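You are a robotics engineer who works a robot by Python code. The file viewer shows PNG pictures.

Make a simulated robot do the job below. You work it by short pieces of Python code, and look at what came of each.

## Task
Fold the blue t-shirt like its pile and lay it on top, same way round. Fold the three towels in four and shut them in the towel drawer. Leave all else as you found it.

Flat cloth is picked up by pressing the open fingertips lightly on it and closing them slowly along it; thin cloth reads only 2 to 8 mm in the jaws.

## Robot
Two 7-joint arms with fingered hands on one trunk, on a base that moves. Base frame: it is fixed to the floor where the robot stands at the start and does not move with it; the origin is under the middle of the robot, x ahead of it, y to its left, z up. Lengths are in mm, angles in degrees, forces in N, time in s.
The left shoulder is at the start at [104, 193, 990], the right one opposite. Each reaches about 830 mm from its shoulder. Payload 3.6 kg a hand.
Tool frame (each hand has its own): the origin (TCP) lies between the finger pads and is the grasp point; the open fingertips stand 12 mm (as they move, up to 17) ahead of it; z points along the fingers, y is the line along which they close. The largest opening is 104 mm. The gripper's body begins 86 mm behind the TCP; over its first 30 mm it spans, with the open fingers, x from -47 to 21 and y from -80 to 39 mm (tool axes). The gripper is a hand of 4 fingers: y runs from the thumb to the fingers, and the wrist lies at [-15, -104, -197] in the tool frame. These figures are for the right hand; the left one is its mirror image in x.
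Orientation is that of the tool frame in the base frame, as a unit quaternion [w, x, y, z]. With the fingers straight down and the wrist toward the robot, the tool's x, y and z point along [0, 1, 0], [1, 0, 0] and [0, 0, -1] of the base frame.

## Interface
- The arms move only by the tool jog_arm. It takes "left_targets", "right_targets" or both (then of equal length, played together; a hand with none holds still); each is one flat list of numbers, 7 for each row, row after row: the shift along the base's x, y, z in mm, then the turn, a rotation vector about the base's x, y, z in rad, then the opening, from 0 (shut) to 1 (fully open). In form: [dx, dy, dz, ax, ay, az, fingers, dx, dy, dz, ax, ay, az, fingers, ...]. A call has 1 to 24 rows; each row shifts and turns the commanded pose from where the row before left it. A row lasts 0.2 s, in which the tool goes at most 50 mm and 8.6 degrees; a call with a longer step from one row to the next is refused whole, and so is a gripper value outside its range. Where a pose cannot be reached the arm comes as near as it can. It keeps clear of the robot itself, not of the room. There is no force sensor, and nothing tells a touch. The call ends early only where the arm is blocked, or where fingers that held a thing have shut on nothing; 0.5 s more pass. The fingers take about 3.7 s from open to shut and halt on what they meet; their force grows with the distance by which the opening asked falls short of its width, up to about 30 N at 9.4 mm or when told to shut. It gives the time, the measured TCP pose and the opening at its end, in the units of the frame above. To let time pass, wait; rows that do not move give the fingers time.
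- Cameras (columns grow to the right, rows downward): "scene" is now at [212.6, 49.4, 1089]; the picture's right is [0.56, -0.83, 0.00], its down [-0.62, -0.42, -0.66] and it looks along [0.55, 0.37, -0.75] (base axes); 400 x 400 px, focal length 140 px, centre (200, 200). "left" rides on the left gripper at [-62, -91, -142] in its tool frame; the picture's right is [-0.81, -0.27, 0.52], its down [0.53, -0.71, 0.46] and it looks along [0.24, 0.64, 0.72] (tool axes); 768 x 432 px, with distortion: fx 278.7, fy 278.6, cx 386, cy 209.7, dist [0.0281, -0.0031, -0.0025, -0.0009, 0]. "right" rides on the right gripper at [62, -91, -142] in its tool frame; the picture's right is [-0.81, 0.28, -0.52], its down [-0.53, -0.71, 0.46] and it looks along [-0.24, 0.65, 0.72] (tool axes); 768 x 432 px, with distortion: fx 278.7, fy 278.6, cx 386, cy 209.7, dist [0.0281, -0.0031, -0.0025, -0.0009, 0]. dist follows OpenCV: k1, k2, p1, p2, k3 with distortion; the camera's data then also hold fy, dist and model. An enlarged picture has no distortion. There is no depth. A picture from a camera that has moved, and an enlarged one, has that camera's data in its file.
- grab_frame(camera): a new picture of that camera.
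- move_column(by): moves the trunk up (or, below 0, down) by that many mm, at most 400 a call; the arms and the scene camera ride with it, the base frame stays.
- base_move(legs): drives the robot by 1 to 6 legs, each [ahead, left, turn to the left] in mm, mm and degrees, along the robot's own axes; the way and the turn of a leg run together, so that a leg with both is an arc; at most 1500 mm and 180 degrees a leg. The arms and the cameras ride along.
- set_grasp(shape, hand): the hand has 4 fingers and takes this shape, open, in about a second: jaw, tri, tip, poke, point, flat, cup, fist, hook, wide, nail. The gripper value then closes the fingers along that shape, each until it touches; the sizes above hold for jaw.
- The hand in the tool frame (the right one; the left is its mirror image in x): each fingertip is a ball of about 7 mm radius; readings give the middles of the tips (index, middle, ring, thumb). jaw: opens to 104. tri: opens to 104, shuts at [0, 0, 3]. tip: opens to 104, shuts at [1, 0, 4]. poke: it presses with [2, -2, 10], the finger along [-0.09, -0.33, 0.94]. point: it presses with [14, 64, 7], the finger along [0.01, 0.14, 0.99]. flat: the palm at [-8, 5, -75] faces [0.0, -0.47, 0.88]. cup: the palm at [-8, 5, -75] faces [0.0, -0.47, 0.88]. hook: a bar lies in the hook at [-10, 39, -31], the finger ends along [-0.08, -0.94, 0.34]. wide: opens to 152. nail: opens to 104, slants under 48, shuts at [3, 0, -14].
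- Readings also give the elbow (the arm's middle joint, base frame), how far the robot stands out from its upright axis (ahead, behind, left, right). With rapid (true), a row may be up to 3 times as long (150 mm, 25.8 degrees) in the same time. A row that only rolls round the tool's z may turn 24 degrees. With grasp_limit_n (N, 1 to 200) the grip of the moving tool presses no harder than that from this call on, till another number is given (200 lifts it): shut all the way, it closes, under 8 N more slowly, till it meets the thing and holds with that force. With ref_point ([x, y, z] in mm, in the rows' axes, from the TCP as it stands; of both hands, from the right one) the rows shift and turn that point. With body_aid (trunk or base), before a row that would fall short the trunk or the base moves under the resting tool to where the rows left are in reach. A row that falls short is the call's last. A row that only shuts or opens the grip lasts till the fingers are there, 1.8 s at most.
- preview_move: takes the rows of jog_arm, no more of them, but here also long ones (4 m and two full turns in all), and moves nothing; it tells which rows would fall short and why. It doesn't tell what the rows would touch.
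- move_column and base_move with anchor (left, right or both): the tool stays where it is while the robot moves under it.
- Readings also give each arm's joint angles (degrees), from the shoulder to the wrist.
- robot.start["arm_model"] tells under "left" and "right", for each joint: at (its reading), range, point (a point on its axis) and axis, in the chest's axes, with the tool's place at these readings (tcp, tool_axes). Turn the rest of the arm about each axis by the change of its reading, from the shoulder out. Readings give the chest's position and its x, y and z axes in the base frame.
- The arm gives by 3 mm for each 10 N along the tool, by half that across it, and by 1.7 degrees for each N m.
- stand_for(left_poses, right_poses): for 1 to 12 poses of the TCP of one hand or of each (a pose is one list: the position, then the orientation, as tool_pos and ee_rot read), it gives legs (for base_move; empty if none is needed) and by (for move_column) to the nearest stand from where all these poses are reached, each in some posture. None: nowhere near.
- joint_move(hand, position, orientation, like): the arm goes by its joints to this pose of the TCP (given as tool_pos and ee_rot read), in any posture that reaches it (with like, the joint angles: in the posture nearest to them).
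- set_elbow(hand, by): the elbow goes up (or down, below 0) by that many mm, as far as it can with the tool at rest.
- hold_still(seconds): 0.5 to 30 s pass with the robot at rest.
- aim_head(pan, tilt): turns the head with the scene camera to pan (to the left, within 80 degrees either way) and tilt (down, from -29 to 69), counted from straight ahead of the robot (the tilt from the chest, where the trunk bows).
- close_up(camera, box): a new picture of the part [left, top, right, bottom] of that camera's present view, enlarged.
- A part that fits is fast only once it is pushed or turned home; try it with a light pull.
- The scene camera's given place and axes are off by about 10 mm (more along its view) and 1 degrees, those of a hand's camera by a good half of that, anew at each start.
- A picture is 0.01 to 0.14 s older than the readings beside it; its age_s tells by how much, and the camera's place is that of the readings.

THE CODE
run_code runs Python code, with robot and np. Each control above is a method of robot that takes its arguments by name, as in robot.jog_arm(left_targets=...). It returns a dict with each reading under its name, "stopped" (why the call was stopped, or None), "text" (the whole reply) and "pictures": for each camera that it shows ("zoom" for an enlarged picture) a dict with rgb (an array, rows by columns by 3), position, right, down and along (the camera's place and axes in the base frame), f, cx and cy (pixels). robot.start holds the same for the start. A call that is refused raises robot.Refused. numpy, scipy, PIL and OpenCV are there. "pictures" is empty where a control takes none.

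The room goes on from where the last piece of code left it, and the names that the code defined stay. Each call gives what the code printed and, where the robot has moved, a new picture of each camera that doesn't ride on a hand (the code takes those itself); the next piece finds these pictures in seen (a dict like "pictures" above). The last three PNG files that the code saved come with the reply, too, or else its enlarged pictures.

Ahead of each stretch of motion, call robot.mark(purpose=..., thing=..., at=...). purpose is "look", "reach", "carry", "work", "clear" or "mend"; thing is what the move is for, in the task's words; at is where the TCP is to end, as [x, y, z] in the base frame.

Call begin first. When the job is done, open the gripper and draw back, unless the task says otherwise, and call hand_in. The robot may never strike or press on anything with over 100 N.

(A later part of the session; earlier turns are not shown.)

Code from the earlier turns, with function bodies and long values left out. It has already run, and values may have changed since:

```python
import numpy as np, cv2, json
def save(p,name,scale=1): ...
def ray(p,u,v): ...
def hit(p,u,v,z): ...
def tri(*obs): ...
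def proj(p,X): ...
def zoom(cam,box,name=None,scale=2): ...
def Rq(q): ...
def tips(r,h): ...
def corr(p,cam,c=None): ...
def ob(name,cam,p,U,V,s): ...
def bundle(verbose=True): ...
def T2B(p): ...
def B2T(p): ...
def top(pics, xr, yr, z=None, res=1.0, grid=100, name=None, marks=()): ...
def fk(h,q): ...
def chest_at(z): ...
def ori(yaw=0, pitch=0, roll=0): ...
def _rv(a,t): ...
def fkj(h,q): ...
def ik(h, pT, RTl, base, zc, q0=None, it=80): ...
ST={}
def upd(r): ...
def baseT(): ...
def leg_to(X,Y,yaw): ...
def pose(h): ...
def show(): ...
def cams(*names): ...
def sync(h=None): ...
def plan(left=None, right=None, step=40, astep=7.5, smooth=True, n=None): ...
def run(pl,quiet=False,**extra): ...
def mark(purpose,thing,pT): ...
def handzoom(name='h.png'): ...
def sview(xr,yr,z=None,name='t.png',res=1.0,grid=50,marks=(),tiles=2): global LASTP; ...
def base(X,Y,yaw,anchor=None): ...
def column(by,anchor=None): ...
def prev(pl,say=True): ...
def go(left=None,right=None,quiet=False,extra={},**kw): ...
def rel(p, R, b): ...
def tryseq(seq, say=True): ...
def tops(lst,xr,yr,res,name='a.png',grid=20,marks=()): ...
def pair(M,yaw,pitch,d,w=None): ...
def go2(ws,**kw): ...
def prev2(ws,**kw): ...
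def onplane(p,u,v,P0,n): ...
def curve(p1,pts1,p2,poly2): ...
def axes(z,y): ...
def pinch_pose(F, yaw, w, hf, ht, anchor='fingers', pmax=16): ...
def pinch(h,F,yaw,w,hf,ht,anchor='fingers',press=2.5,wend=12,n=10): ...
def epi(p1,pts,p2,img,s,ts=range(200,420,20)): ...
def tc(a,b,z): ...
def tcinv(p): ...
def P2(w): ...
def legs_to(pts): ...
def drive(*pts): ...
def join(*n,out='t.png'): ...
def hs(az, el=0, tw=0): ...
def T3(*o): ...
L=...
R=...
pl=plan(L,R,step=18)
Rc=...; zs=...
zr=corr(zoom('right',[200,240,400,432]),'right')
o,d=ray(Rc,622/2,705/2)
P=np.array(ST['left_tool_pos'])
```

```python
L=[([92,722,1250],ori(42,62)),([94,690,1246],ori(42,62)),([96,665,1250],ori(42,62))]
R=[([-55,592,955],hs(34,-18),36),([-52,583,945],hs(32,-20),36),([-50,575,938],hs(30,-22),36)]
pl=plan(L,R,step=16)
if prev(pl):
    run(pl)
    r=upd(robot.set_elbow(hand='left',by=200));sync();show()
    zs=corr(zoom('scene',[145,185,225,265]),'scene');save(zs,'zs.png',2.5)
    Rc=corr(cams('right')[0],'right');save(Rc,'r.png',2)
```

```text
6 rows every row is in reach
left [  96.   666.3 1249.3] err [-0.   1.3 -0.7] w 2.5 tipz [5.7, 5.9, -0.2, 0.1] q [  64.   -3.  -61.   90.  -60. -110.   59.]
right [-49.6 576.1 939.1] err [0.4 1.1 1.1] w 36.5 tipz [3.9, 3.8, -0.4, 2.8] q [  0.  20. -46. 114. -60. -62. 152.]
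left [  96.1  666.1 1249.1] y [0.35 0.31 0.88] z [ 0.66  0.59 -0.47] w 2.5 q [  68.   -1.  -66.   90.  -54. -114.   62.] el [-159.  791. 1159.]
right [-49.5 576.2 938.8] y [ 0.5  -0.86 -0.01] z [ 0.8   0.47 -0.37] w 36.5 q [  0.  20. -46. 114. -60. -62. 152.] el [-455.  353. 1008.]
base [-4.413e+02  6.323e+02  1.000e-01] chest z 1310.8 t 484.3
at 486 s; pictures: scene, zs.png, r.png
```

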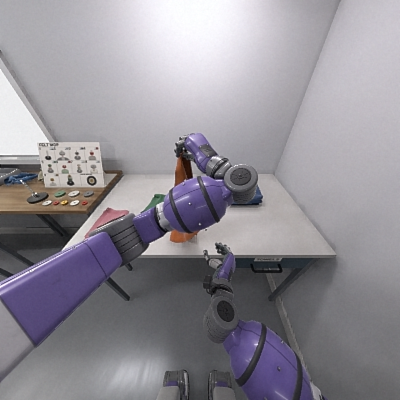

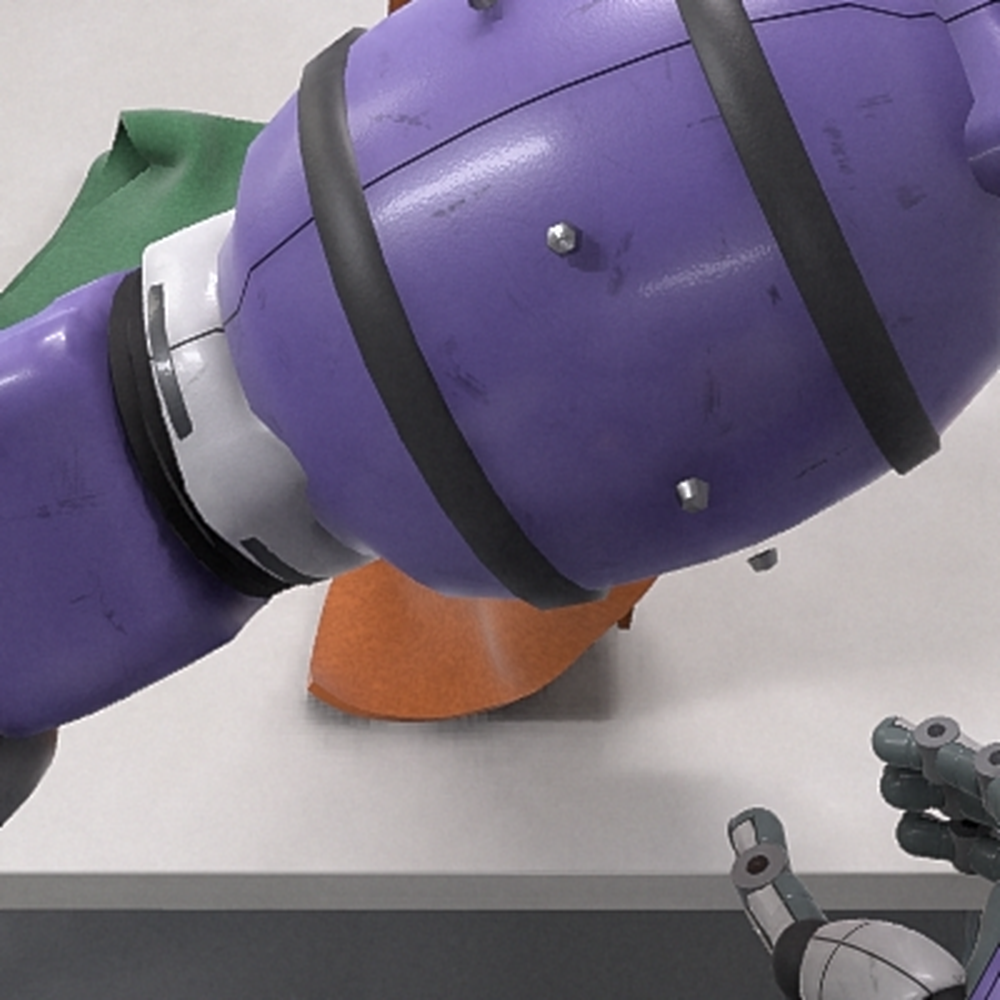

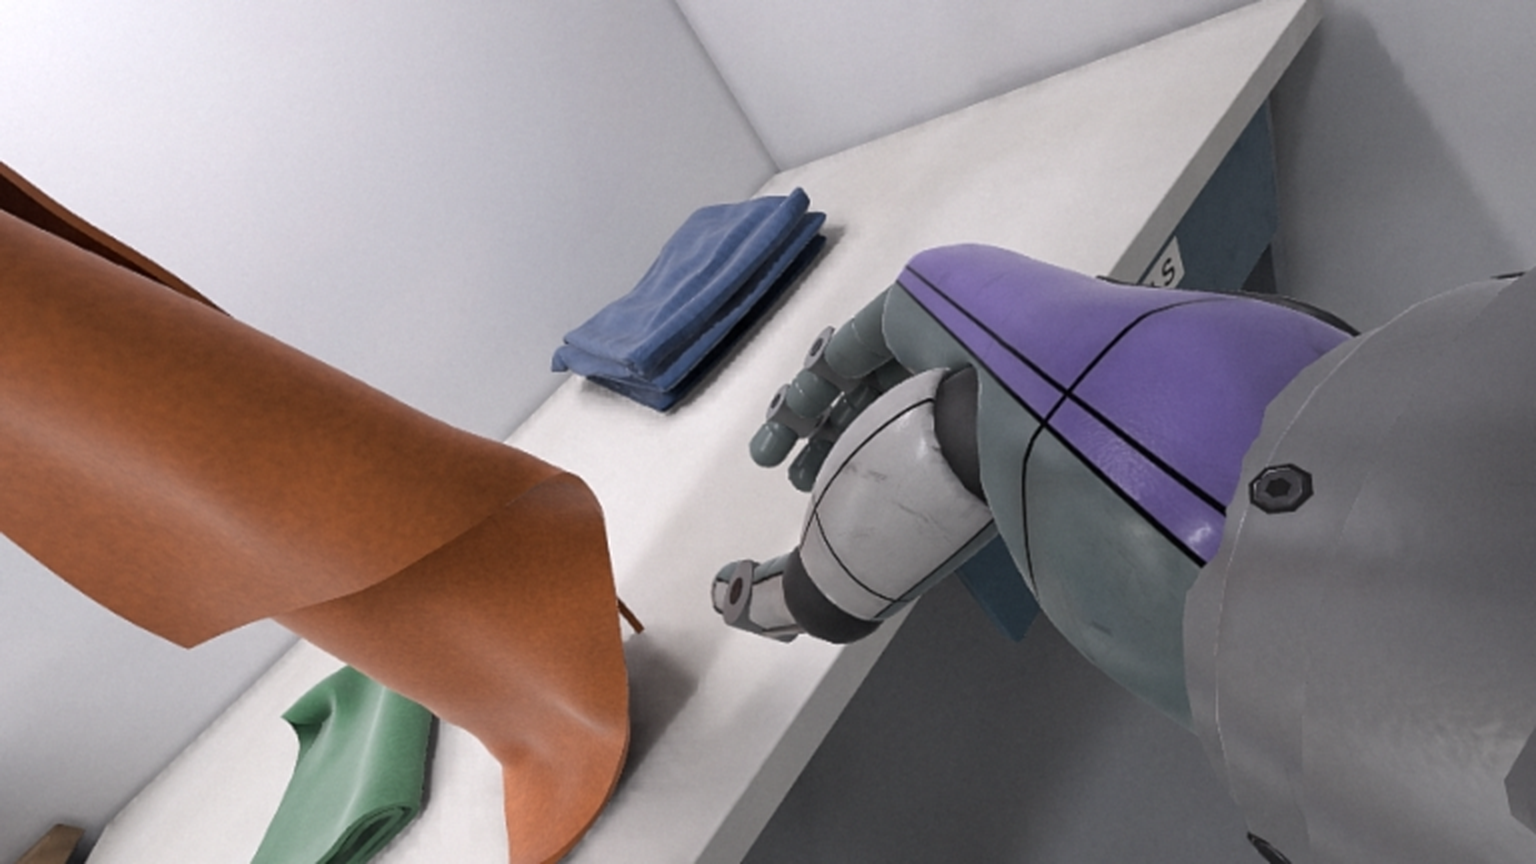

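```python
print('D',T3((zs,625,627,2.5),(Rc,640,630,2)))
print(curve(zs,np.array([(655,580),(615,625),(560,672),(500,707),(420,720),(340,708),(312,688)])/2.5,Rc,np.array([(570,472),(600,505),(612,570),(622,630),(629,700),(625,760),(595,820),(550,864)])/2))
zr=corr(zoom('right',[230,210,380,360]),'right');save(zr,'zr.png',2)
```

```text
D (array([ 66., 646., 867.]), [0.4, 0.4])
[[ 62. 633. 901.]
 [ 56. 649. 883.]
 [ 53. 670. 858.]
 [ 52. 694. 835.]
 [ 55. 727. 822.]
 [ 65. 760. 817.]
 [ 92. 779. 791.]]
at 488 s; pictures: zr.png
```

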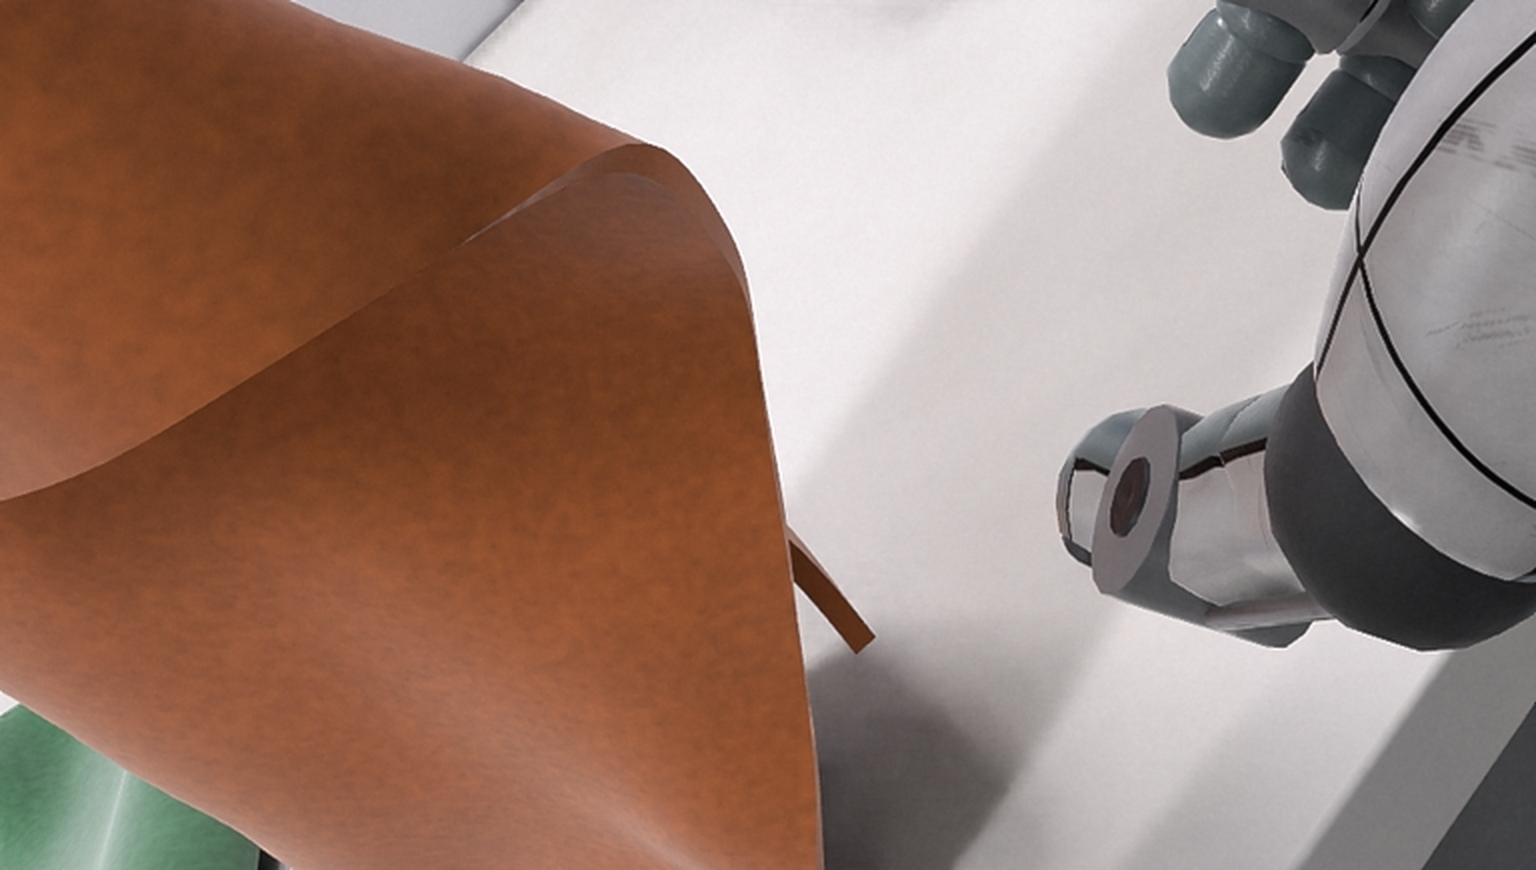

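```python
L=[([92,690,1330],ori(35,62)),([85,725,1400],ori(10,62)),([65,745,1405],ori(-50,62)),([40,740,1405],ori(-112,60))]
R=[([-55,560,965],hs(36,-20),38),([-50,530,1020],hs(48,-16),40),([-20,510,1080],hs(66,-12),42),([20,520,1110],hs(85,-10),44)]
pl=plan(L,R,step=22,astep=6)
ok=prev(pl)
```

```text
29 rows every row is in reach
at 488 s; pictures: scene
```

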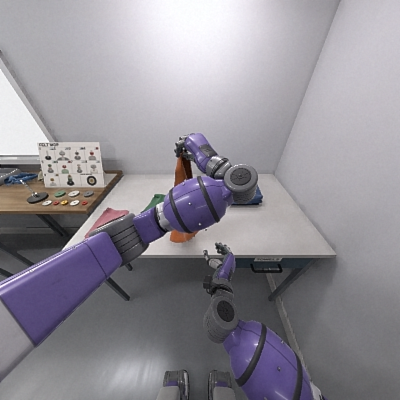

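```python
mark('mend','orange towel',[40,740,1405])
run(pl);print(ST['stands out'],B2T(ST['right_elbow']).round(),B2T(ST['left_elbow']).round())
upd(robot.hold_still(seconds=1.5))
zs=corr(zoom('scene',[115,95,235,215]),'scene');save(zs,'zs.png',2.5)
Rc=corr(cams('right')[0],'right');save(Rc,'r.png',2)
```

```text
left [  39.3  739.2 1404.9] err [-0.7 -0.8 -0.1] w 2.0 tipz [4.9, 4.4, -0.2, -0.3] q [  93.   16.  -17.   34.  130. -111.  -58.]
right [  19.8  519.  1109.5] err [-0.2 -1.  -0.5] w 43.2 tipz [3.9, 4.3, 0.6, 3.6] q [ 45.  66. -59. 111.  -2.   6. 150.]
[640.0, 260.0, 380.0, 540.0] [-329.  165. 1195.] [-130.  906. 1308.]
at 498 s; pictures: scene, zs.png, r.png
```

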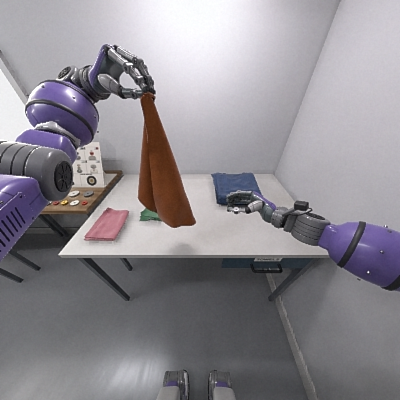

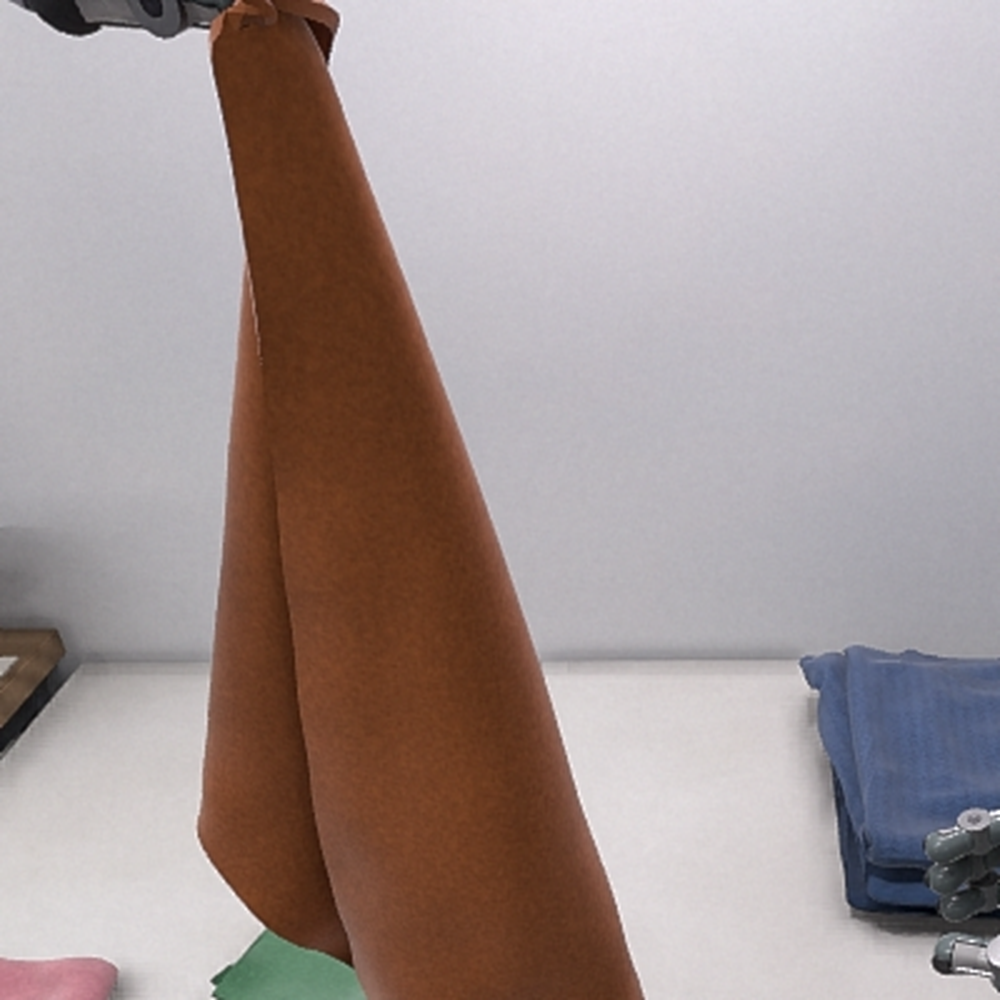

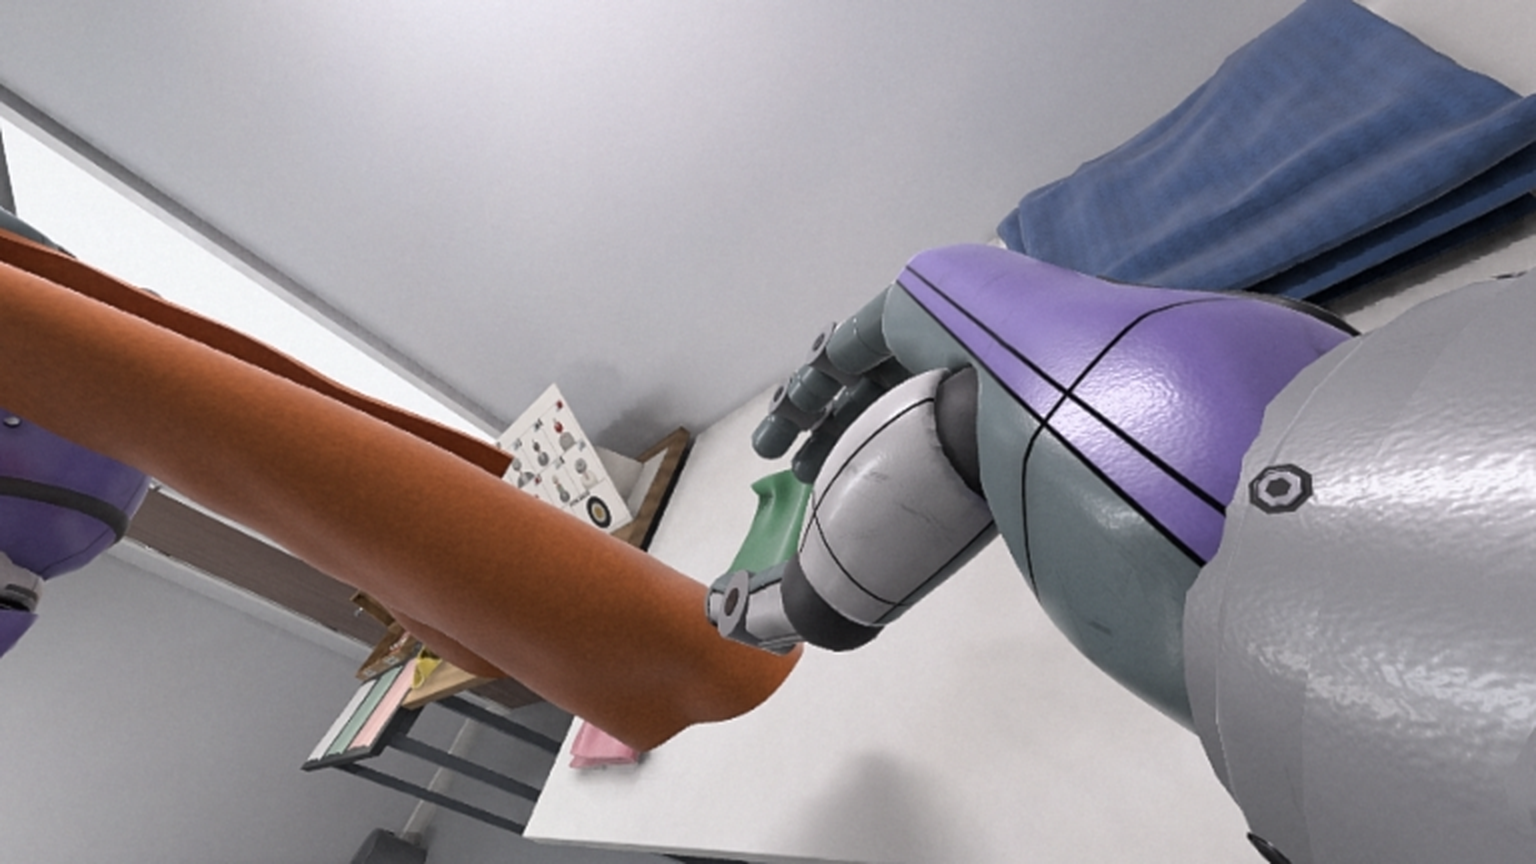

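```python
import time
for i in range(3):
    zr1=corr(zoom('right',[170,170,310,290]),'right');im=zr1['rgb'].astype(int);m=(im[...,0]-im[...,2]>25)&(im[...,0]>im[...,1]*1.35);print(m.sum(),np.argwhere(m).mean(0).round(1));time.sleep(.3)
save(zr1,'zr.png',2)
Rc1=corr(cams('right')[0],'right')
o,d=ray(Rc1,513/2,458/2);P=np.array(ST['left_tool_pos'])
for t in range(300,440,20): X=o+d*t;print(B2T(X).round(),np.linalg.norm(X-P).round())
print(B2T(o).round())
```

```text
158451 [271.1 257.7]
158185 [271.  257.7]
158403 [271.1 257.7]
[  69.  658. 1167.] 254.0
[  79.  675. 1165.] 252.0
[  89.  692. 1163.] 251.0
[  99.  710. 1162.] 252.0
[ 108.  727. 1160.] 255.0
[ 118.  744. 1158.] 259.0
[ 128.  761. 1157.] 265.0
[ -81.  399. 1192.]
at 499 s; pictures: zr.png
```

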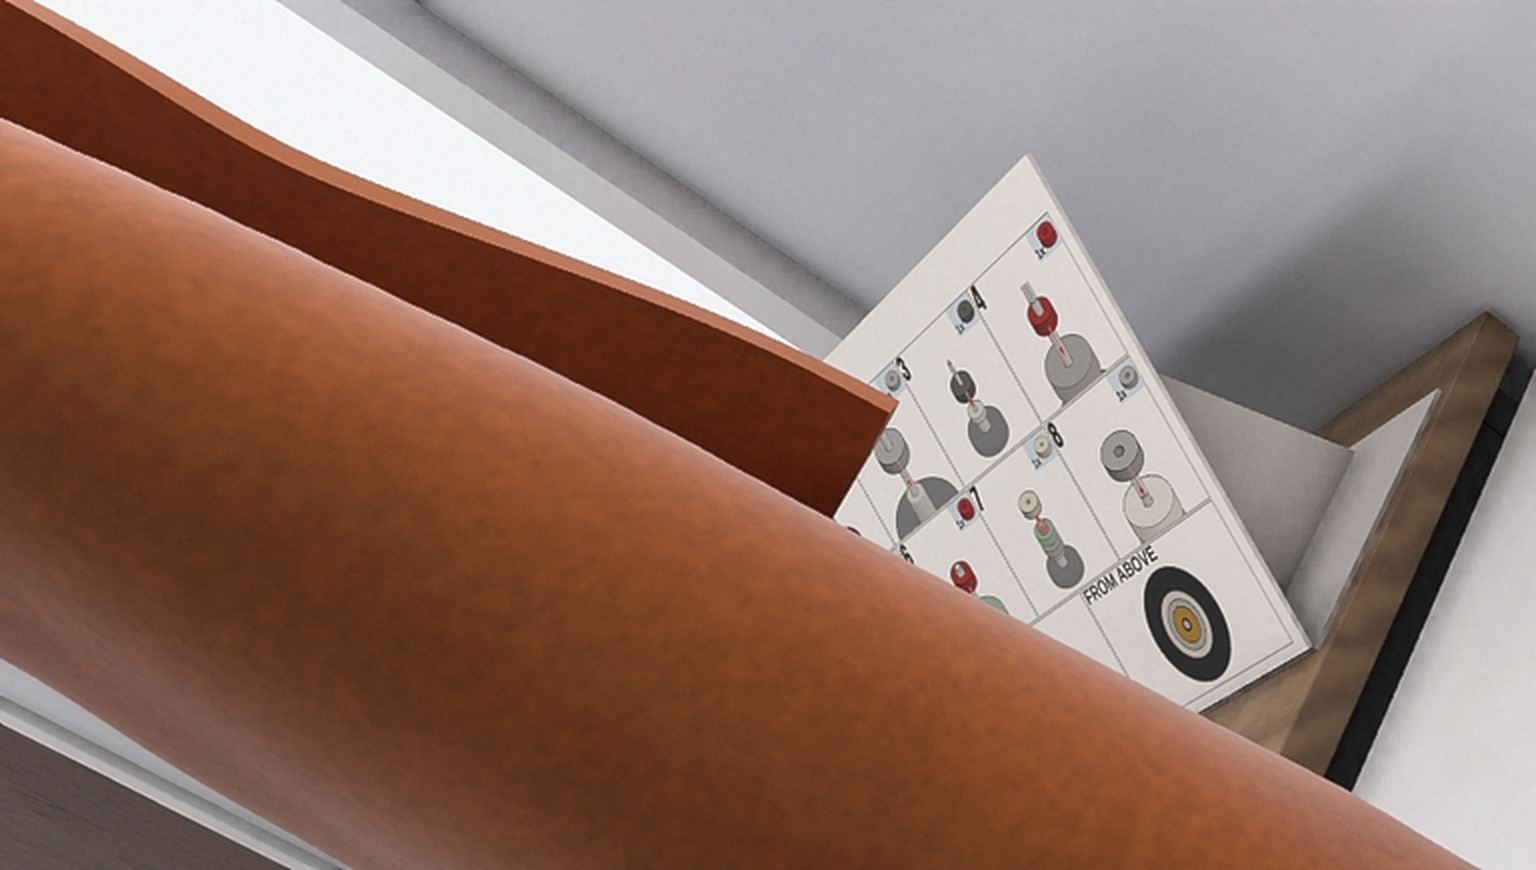

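```python
pl=plan(right=[([75,555,1135],hs(95,-7),36),([125,620,1155],hs(108,-4),30)],step=22)
if prev(pl):
    mark('reach','orange towel',[110,735,1170])
    run(pl);print(ST['stands out'],B2T(ST['right_elbow']).round())
    Rc2=corr(cams('right')[0],'right');save(Rc2,'r.png',2)
    zr2=corr(zoom('right',[200,130,440,340]),'right');save(zr2,'zr.png',2)
```

```text
8 rows every row is in reach
right [ 124.3  620.  1155.1] err [-0.7  0.   0.1] w 30.5 tipz [4.0, 4.3, -0.4, 2.8] q [ 80.  35. -86.  63.  -1.  42. 162.]
[640.0, 260.0, 380.0, 410.0] [-172.  286. 1224.]
at 502 s; pictures: scene, r.png, zr.png
```

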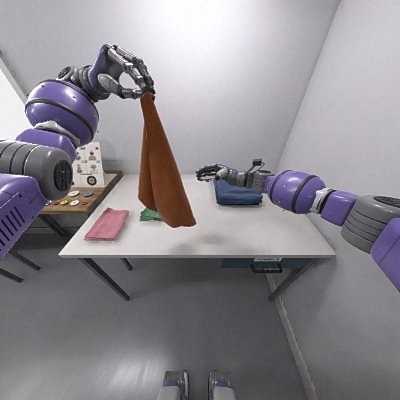

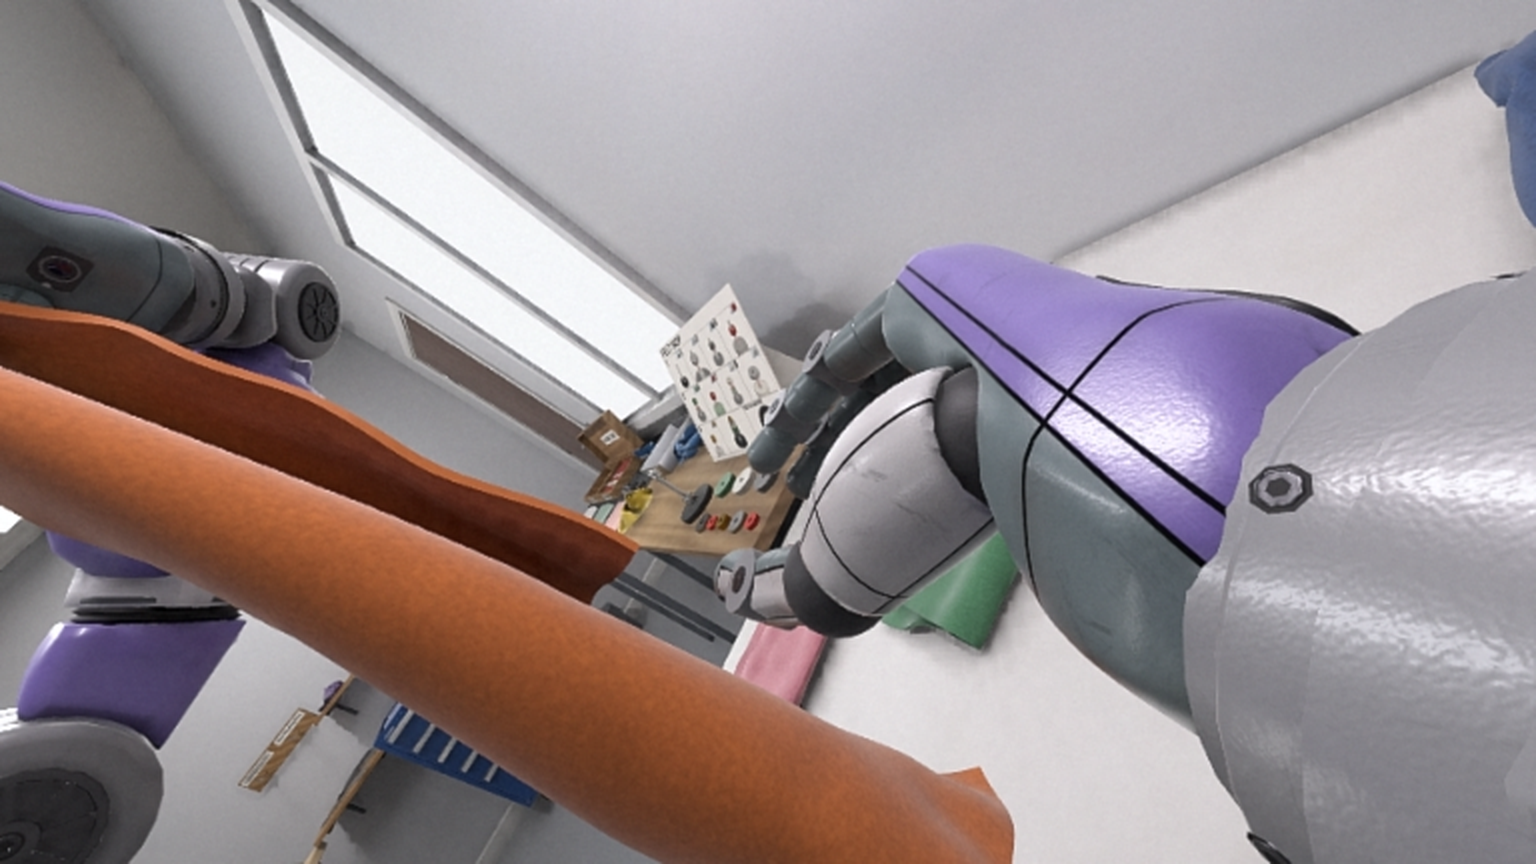

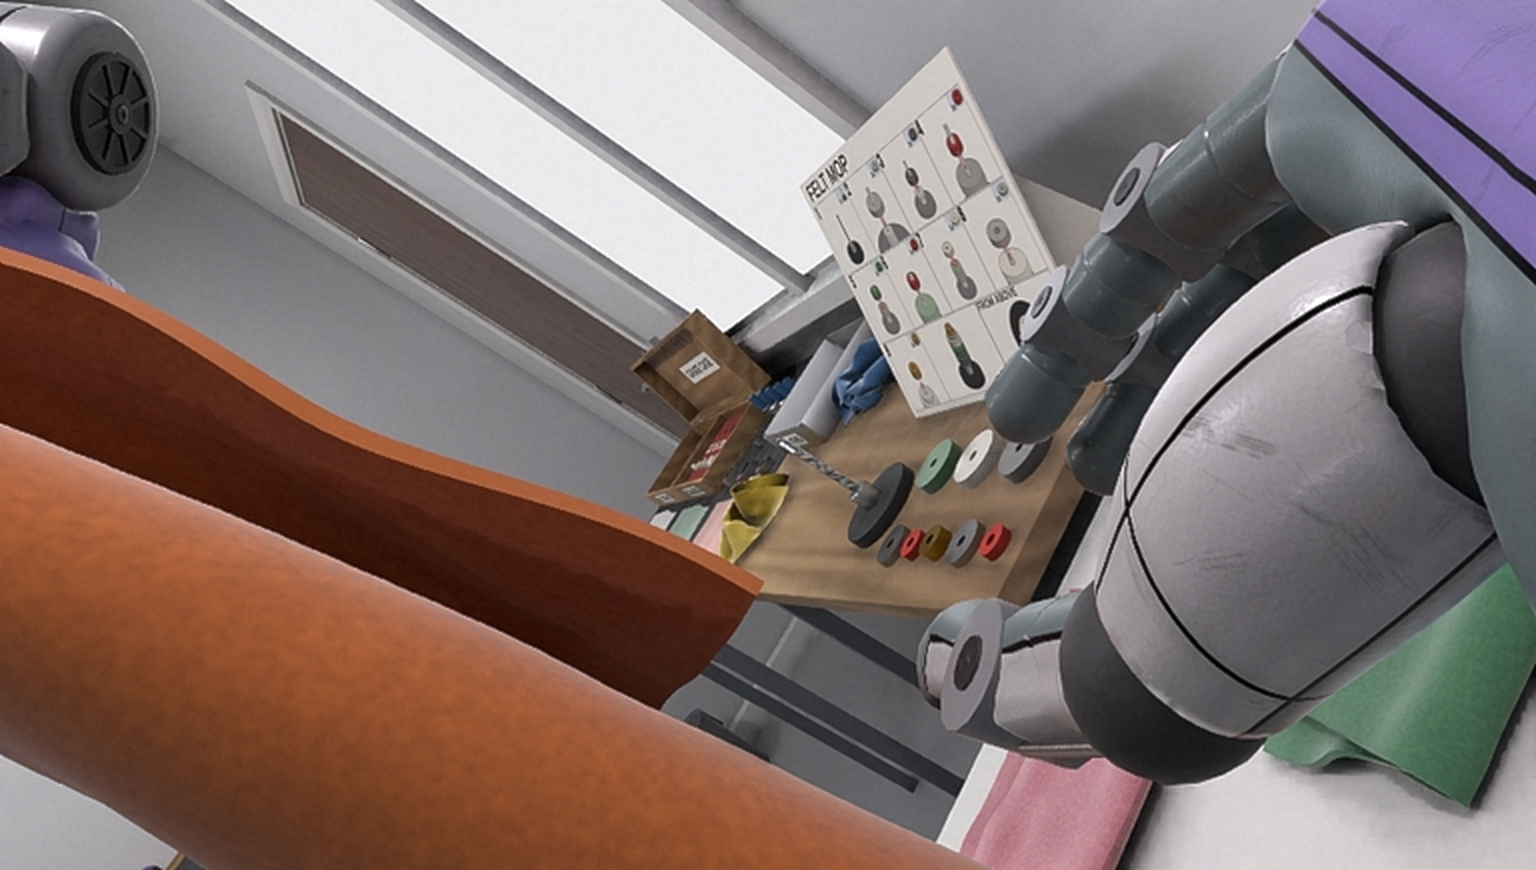

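```python
print('B',T3((zr1,893,405,2),(zr2,758,588,2)))
print('top edge',curve(zr2,np.array([(640,530),(500,482),(330,425),(150,315)])/2,zr1,np.array([(893,405),(700,315),(480,235),(280,160),(20,5)])/2))
# side edge and fold silhouette as top-view rays
S=corr(cams('scene')[0],'scene');zs=corr(zoom('scene',[130,130,230,230]),'scene');save(zs,'zs.png',2)
def planhit(p,u,v,z): return B2T(hit(p,u,v,z)).round()
def raytop(p,u,v):
    o,d=ray(p,u,v);a,b=B2T(o),B2T(o+d*200);return a.round(),((b-a)/200).round(3)
for nm,p,uv in[('side1',zr1,(838,515)),('side2',zr2,(705,665)),('side2b',zr2,(660,706)),('fold1',zr1,(838,518)),('fold2',zr2,(660,708)),('fold2b',zr2,(850,808))]:
    print(nm,*raytop(p,uv[0]/2,uv[1]/2))
```

```text
B (array([ 108.,  718., 1162.]), [0.6, 0.6])
top edge [[ 106.  723. 1190.]
 [ 100.  727. 1219.]
 [  93.  732. 1251.]
 [  95.  737. 1289.]]
side1 [ -81.  399. 1192.] [ 0.462  0.882 -0.094]
side2 [  81.  462. 1224.] [ 0.029  0.973 -0.228]
side2b [  81.  462. 1224.] [-0.013  0.976 -0.215]
fold1 [ -81.  399. 1192.] [ 0.461  0.882 -0.095]
fold2 [  81.  462. 1224.] [-0.014  0.976 -0.216]
fold2b [  81.  462. 1224.] [-0.011  0.926 -0.377]
at 502 s; pictures: zs.png
```

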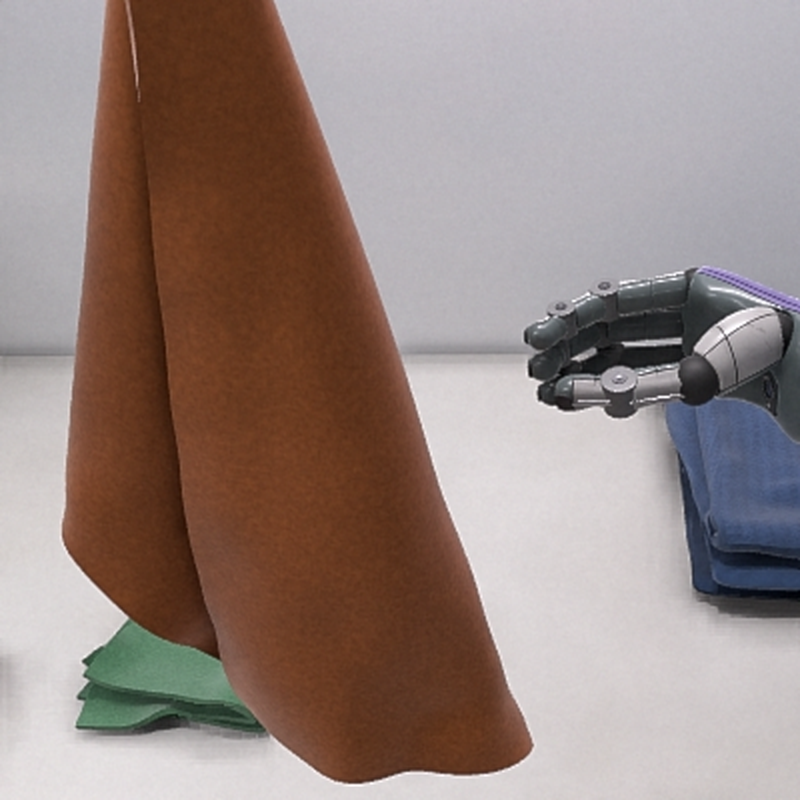

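```python
for az,el in ((128,-4),(122,-6),(116,-8)):
    Rg=hs(az,el);G=np.array([99,735,1180.])
    pl=plan(right=[(G-Rg[:,2]*60,Rg,26),(G,Rg,26)],step=16);print(az);ok=prev(pl)
    if ok: break
```

```text
128
9 rows right hand would fall short: row 5 (row 5: the arm is stretched; short by 12.0 mm and 4.0 degrees; another posture of the arm reaches the last pose; with body_aid the robot looks for a place from which the rows are in reach)
122
9 rows every row is in reach
at 502 s; pictures: scene
```

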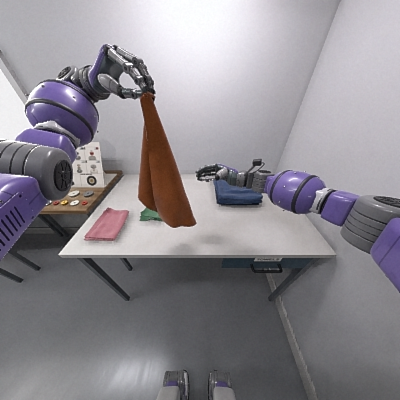

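```python
run(pl)
zr=corr(zoom('right',[240,150,480,350]),'right');save(zr,'zr.png',2)
```

```text
right [  98.8  734.1 1179. ] err [-0.2 -0.9 -1. ] w 27.5 tipz [4.0, 4.2, 0.6, 2.8] q [ 86.  18. -90.  53.  -5.  49. 166.]
at 505 s; pictures: scene, zr.png
```

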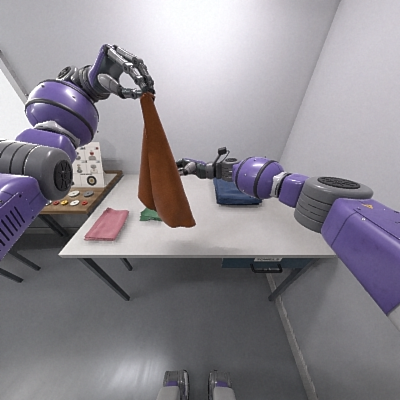

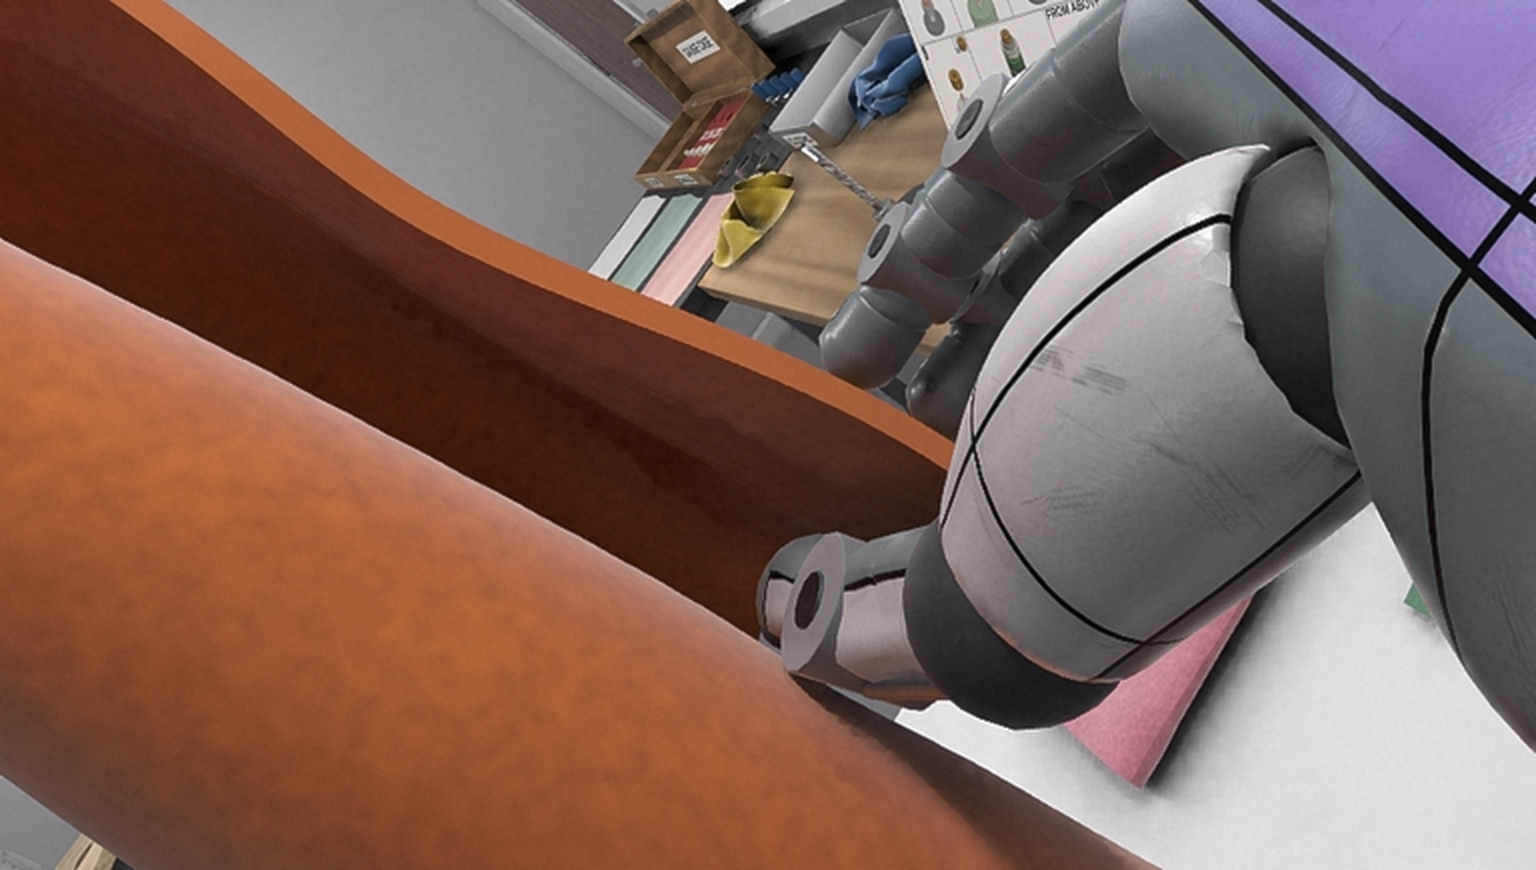

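```python
go(right=[(G+Rg[:,2]*4,Rg,10),(G+Rg[:,2]*5,Rg,0)],n=5,quiet=True)
go(right=[(None,None,0)],n=2)
zr=corr(zoom('right',[240,150,480,350]),'right');save(zr,'zr.png',2)
```

```text
right [  96.3  738.1 1179.3] err [-0.  -1.2 -0.2] w 3.0 tipz [3.5, 3.5, -1.0, -0.4] q [ 86.  18. -90.  54.  -5.  48. 166.]
at 510 s; pictures: scene, zr.png
```

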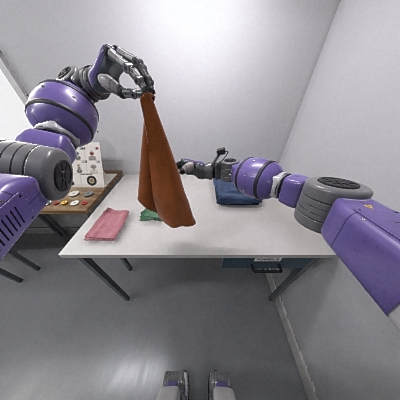

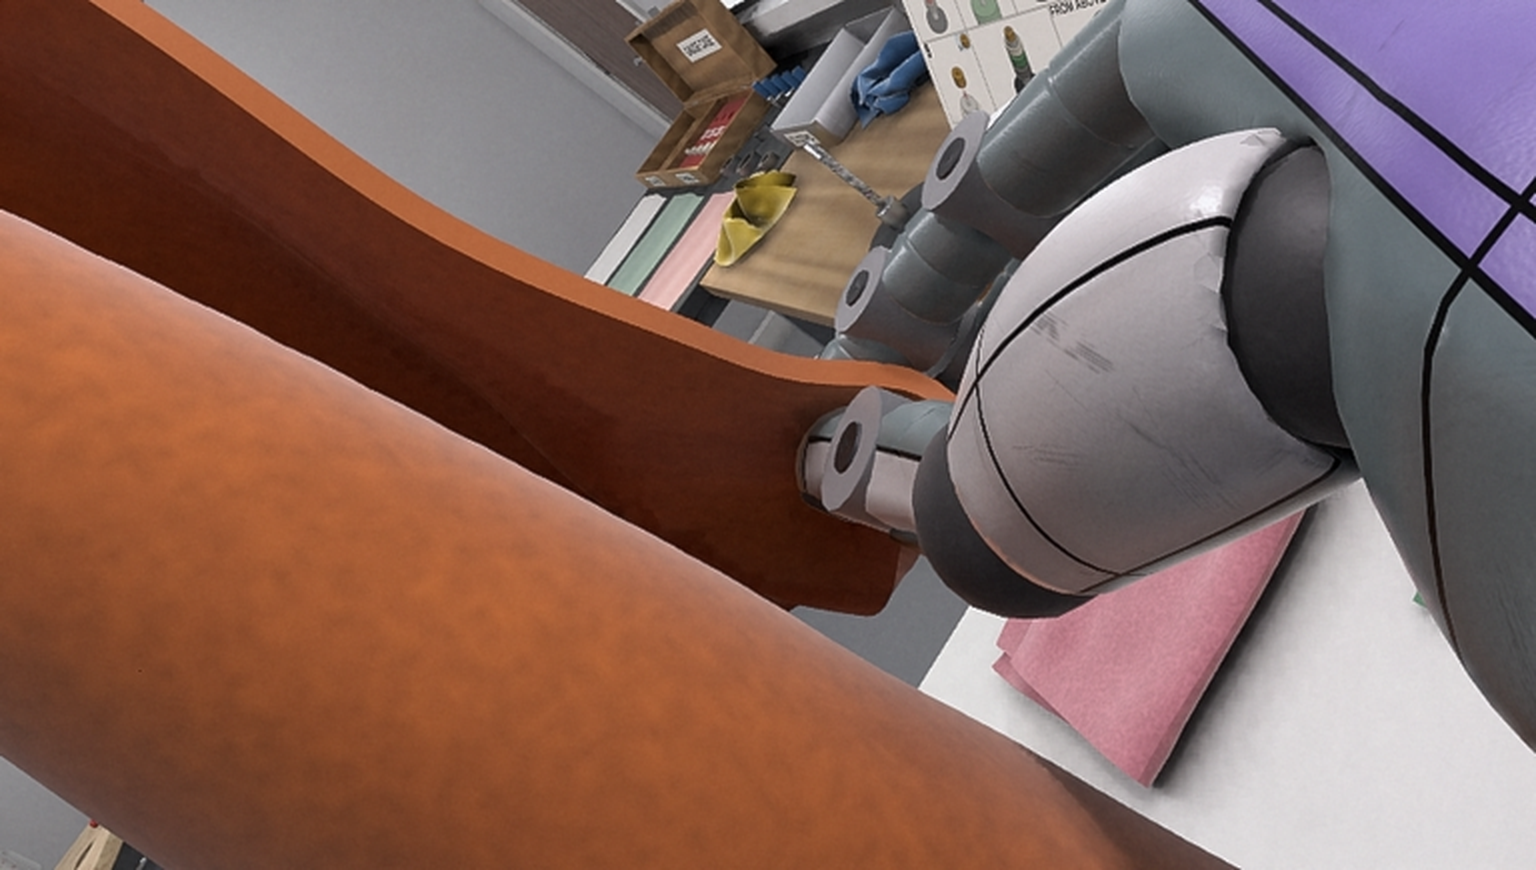

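```python
L=[([40,790,1385],ori(-112,58)),([40,825,1320],ori(-110,55)),([42,795,1255],ori(-105,52)),([45,730,1205],ori(-100,50))]
R=[([100,665,1215],hs(100,-22)),([88,605,1310],ori(35,50)),([82,605,1370],ori(15,55)),([80,615,1400],ori(5,55))]
pl=plan(L,R,step=22,astep=6.5)
print(np.linalg.norm(pl['left']['p']-pl['right']['p'],axis=1).round())
ok=prev(pl)
```

```text
[223. 219. 220. 220. 218. 218. 219. 221. 223. 225. 227. 228. 228. 228.
 227. 225. 222. 220. 225. 228. 230. 230. 229.]
23 rows left hand would fall short: row 5, 7, 10 (row 5: joint 5, 6 at its end (1 is at the shoulder); short by 5.0 mm and 0.0 degrees; another posture of the arm reaches the last pose; with body_aid the robot looks for a place from which the rows are in reach)
at 511 s; pictures: scene
```

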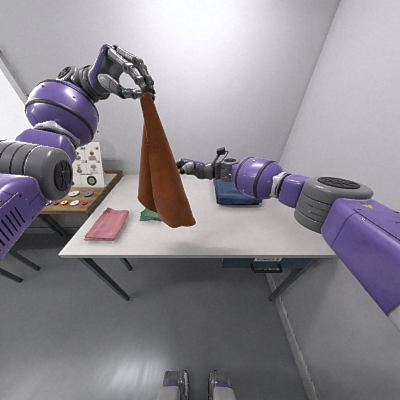

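```python
L=[([40,788,1385],ori(-102,54)),([40,822,1320],ori(-92,50)),([42,792,1255],ori(-85,48)),([45,725,1205],ori(-80,48))]
pl=plan(L,R,step=22,astep=6.5)
print(np.linalg.norm(pl['left']['p']-pl['right']['p'],axis=1).round())
if prev(pl):
    mark('mend','orange towel',[80,615,1400])
    run(pl);print(ST['stands out'])
    zs=corr(zoom('scene',[120,85,260,225]),'scene');save(zs,'zs.png',2.5)
```

```text
[223. 219. 219. 219. 217. 216. 217. 219. 221. 222. 224. 225. 226. 225.
 225. 223. 222. 218. 219. 223. 226. 228. 228. 227.]
24 rows every row is in reach
left [  44.8  724.2 1205.9] err [-0.2 -0.8  0.9] w 1.8 tipz [4.9, 4.4, -0.2, -0.1] q [ 51.  33. -17.  88. 115. -72. -55.]
right [  79.6  614.2 1399.1] err [-0.4 -0.8 -0.9] w 1.8 tipz [4.6, 2.4, 0.5, -0.2] q [ 146.   28. -118.  121.   27.  -73.  112.]
[540.0, 260.0, 430.0, 380.0]
at 517 s; pictures: scene, zs.png
```

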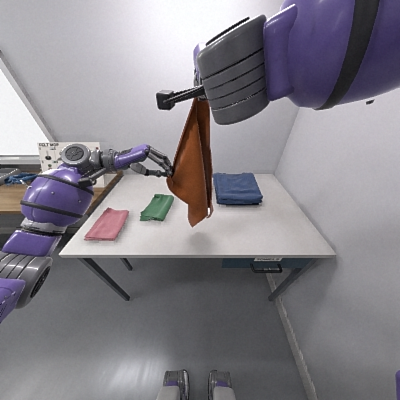

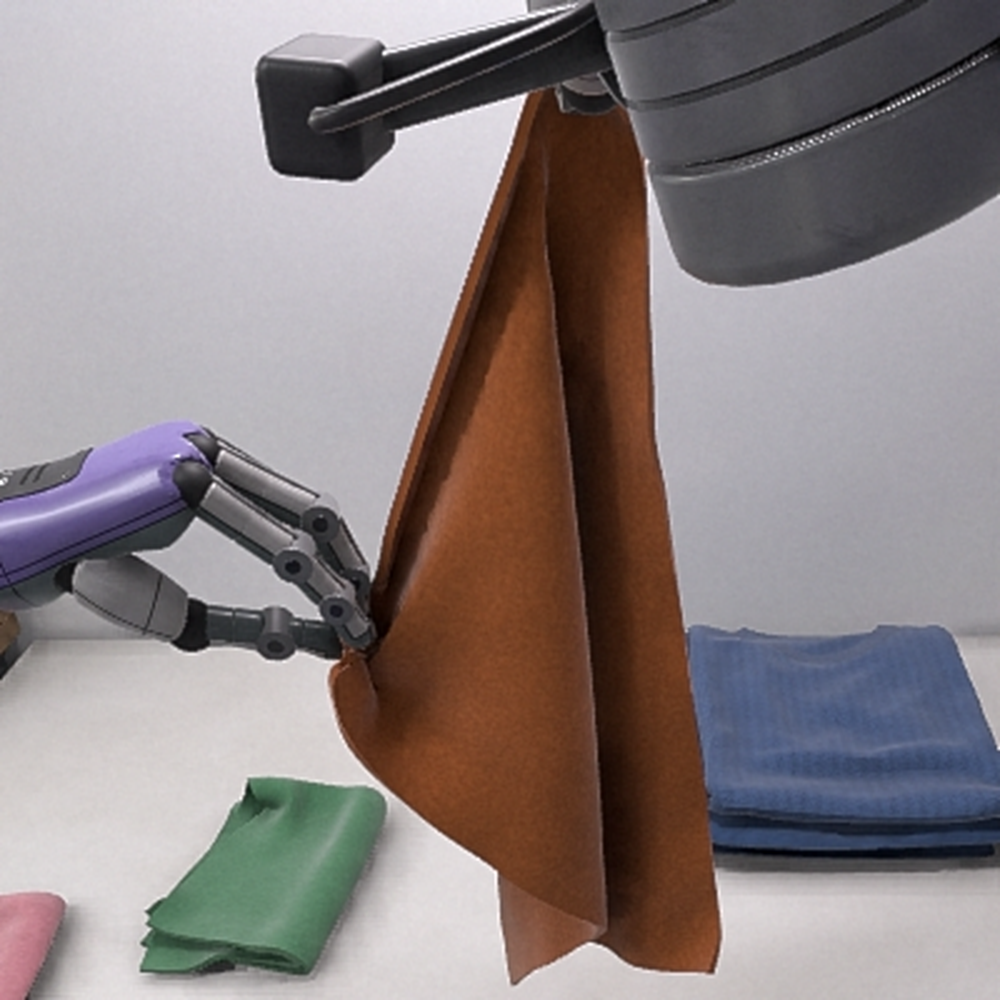

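```python
def hsL(az,el=0):
    z=np.array([np.cos(np.radians(az))*np.cos(np.radians(el)),np.sin(np.radians(az))*np.cos(np.radians(el)),np.sin(np.radians(el))])
    return axes(z,[-np.sin(np.radians(az)),np.cos(np.radians(az)),0])
go(left=[([52,695,1186],ori(-78,48),0)],n=3,quiet=True)
go(left=[([53,692,1185],ori(-78,48),24)],n=5,quiet=True)
pl=plan(left=[([46,735,1195],ori(-76,48),30),([35,775,1185],hsL(-72,-12),34)],step=20)
if prev(pl):
    run(pl)
    upd(robot.hold_still(seconds=1.0))
    zs=corr(zoom('scene',[130,120,240,230]),'scene');save(zs,'zs.png',2.5)
    Lc=corr(cams('left')[0],'left');save(Lc,'l.png',2)
```

```text
15 rows every row is in reach
left [  34.4  775.2 1185.7] err [-0.6  0.2  0.7] w 34.0 tipz [3.9, 4.3, 1.3, 3.7] q [ 20.  52. -12. 123.  58. -31.  84.]
at 532 s; pictures: scene, zs.png, l.png
```

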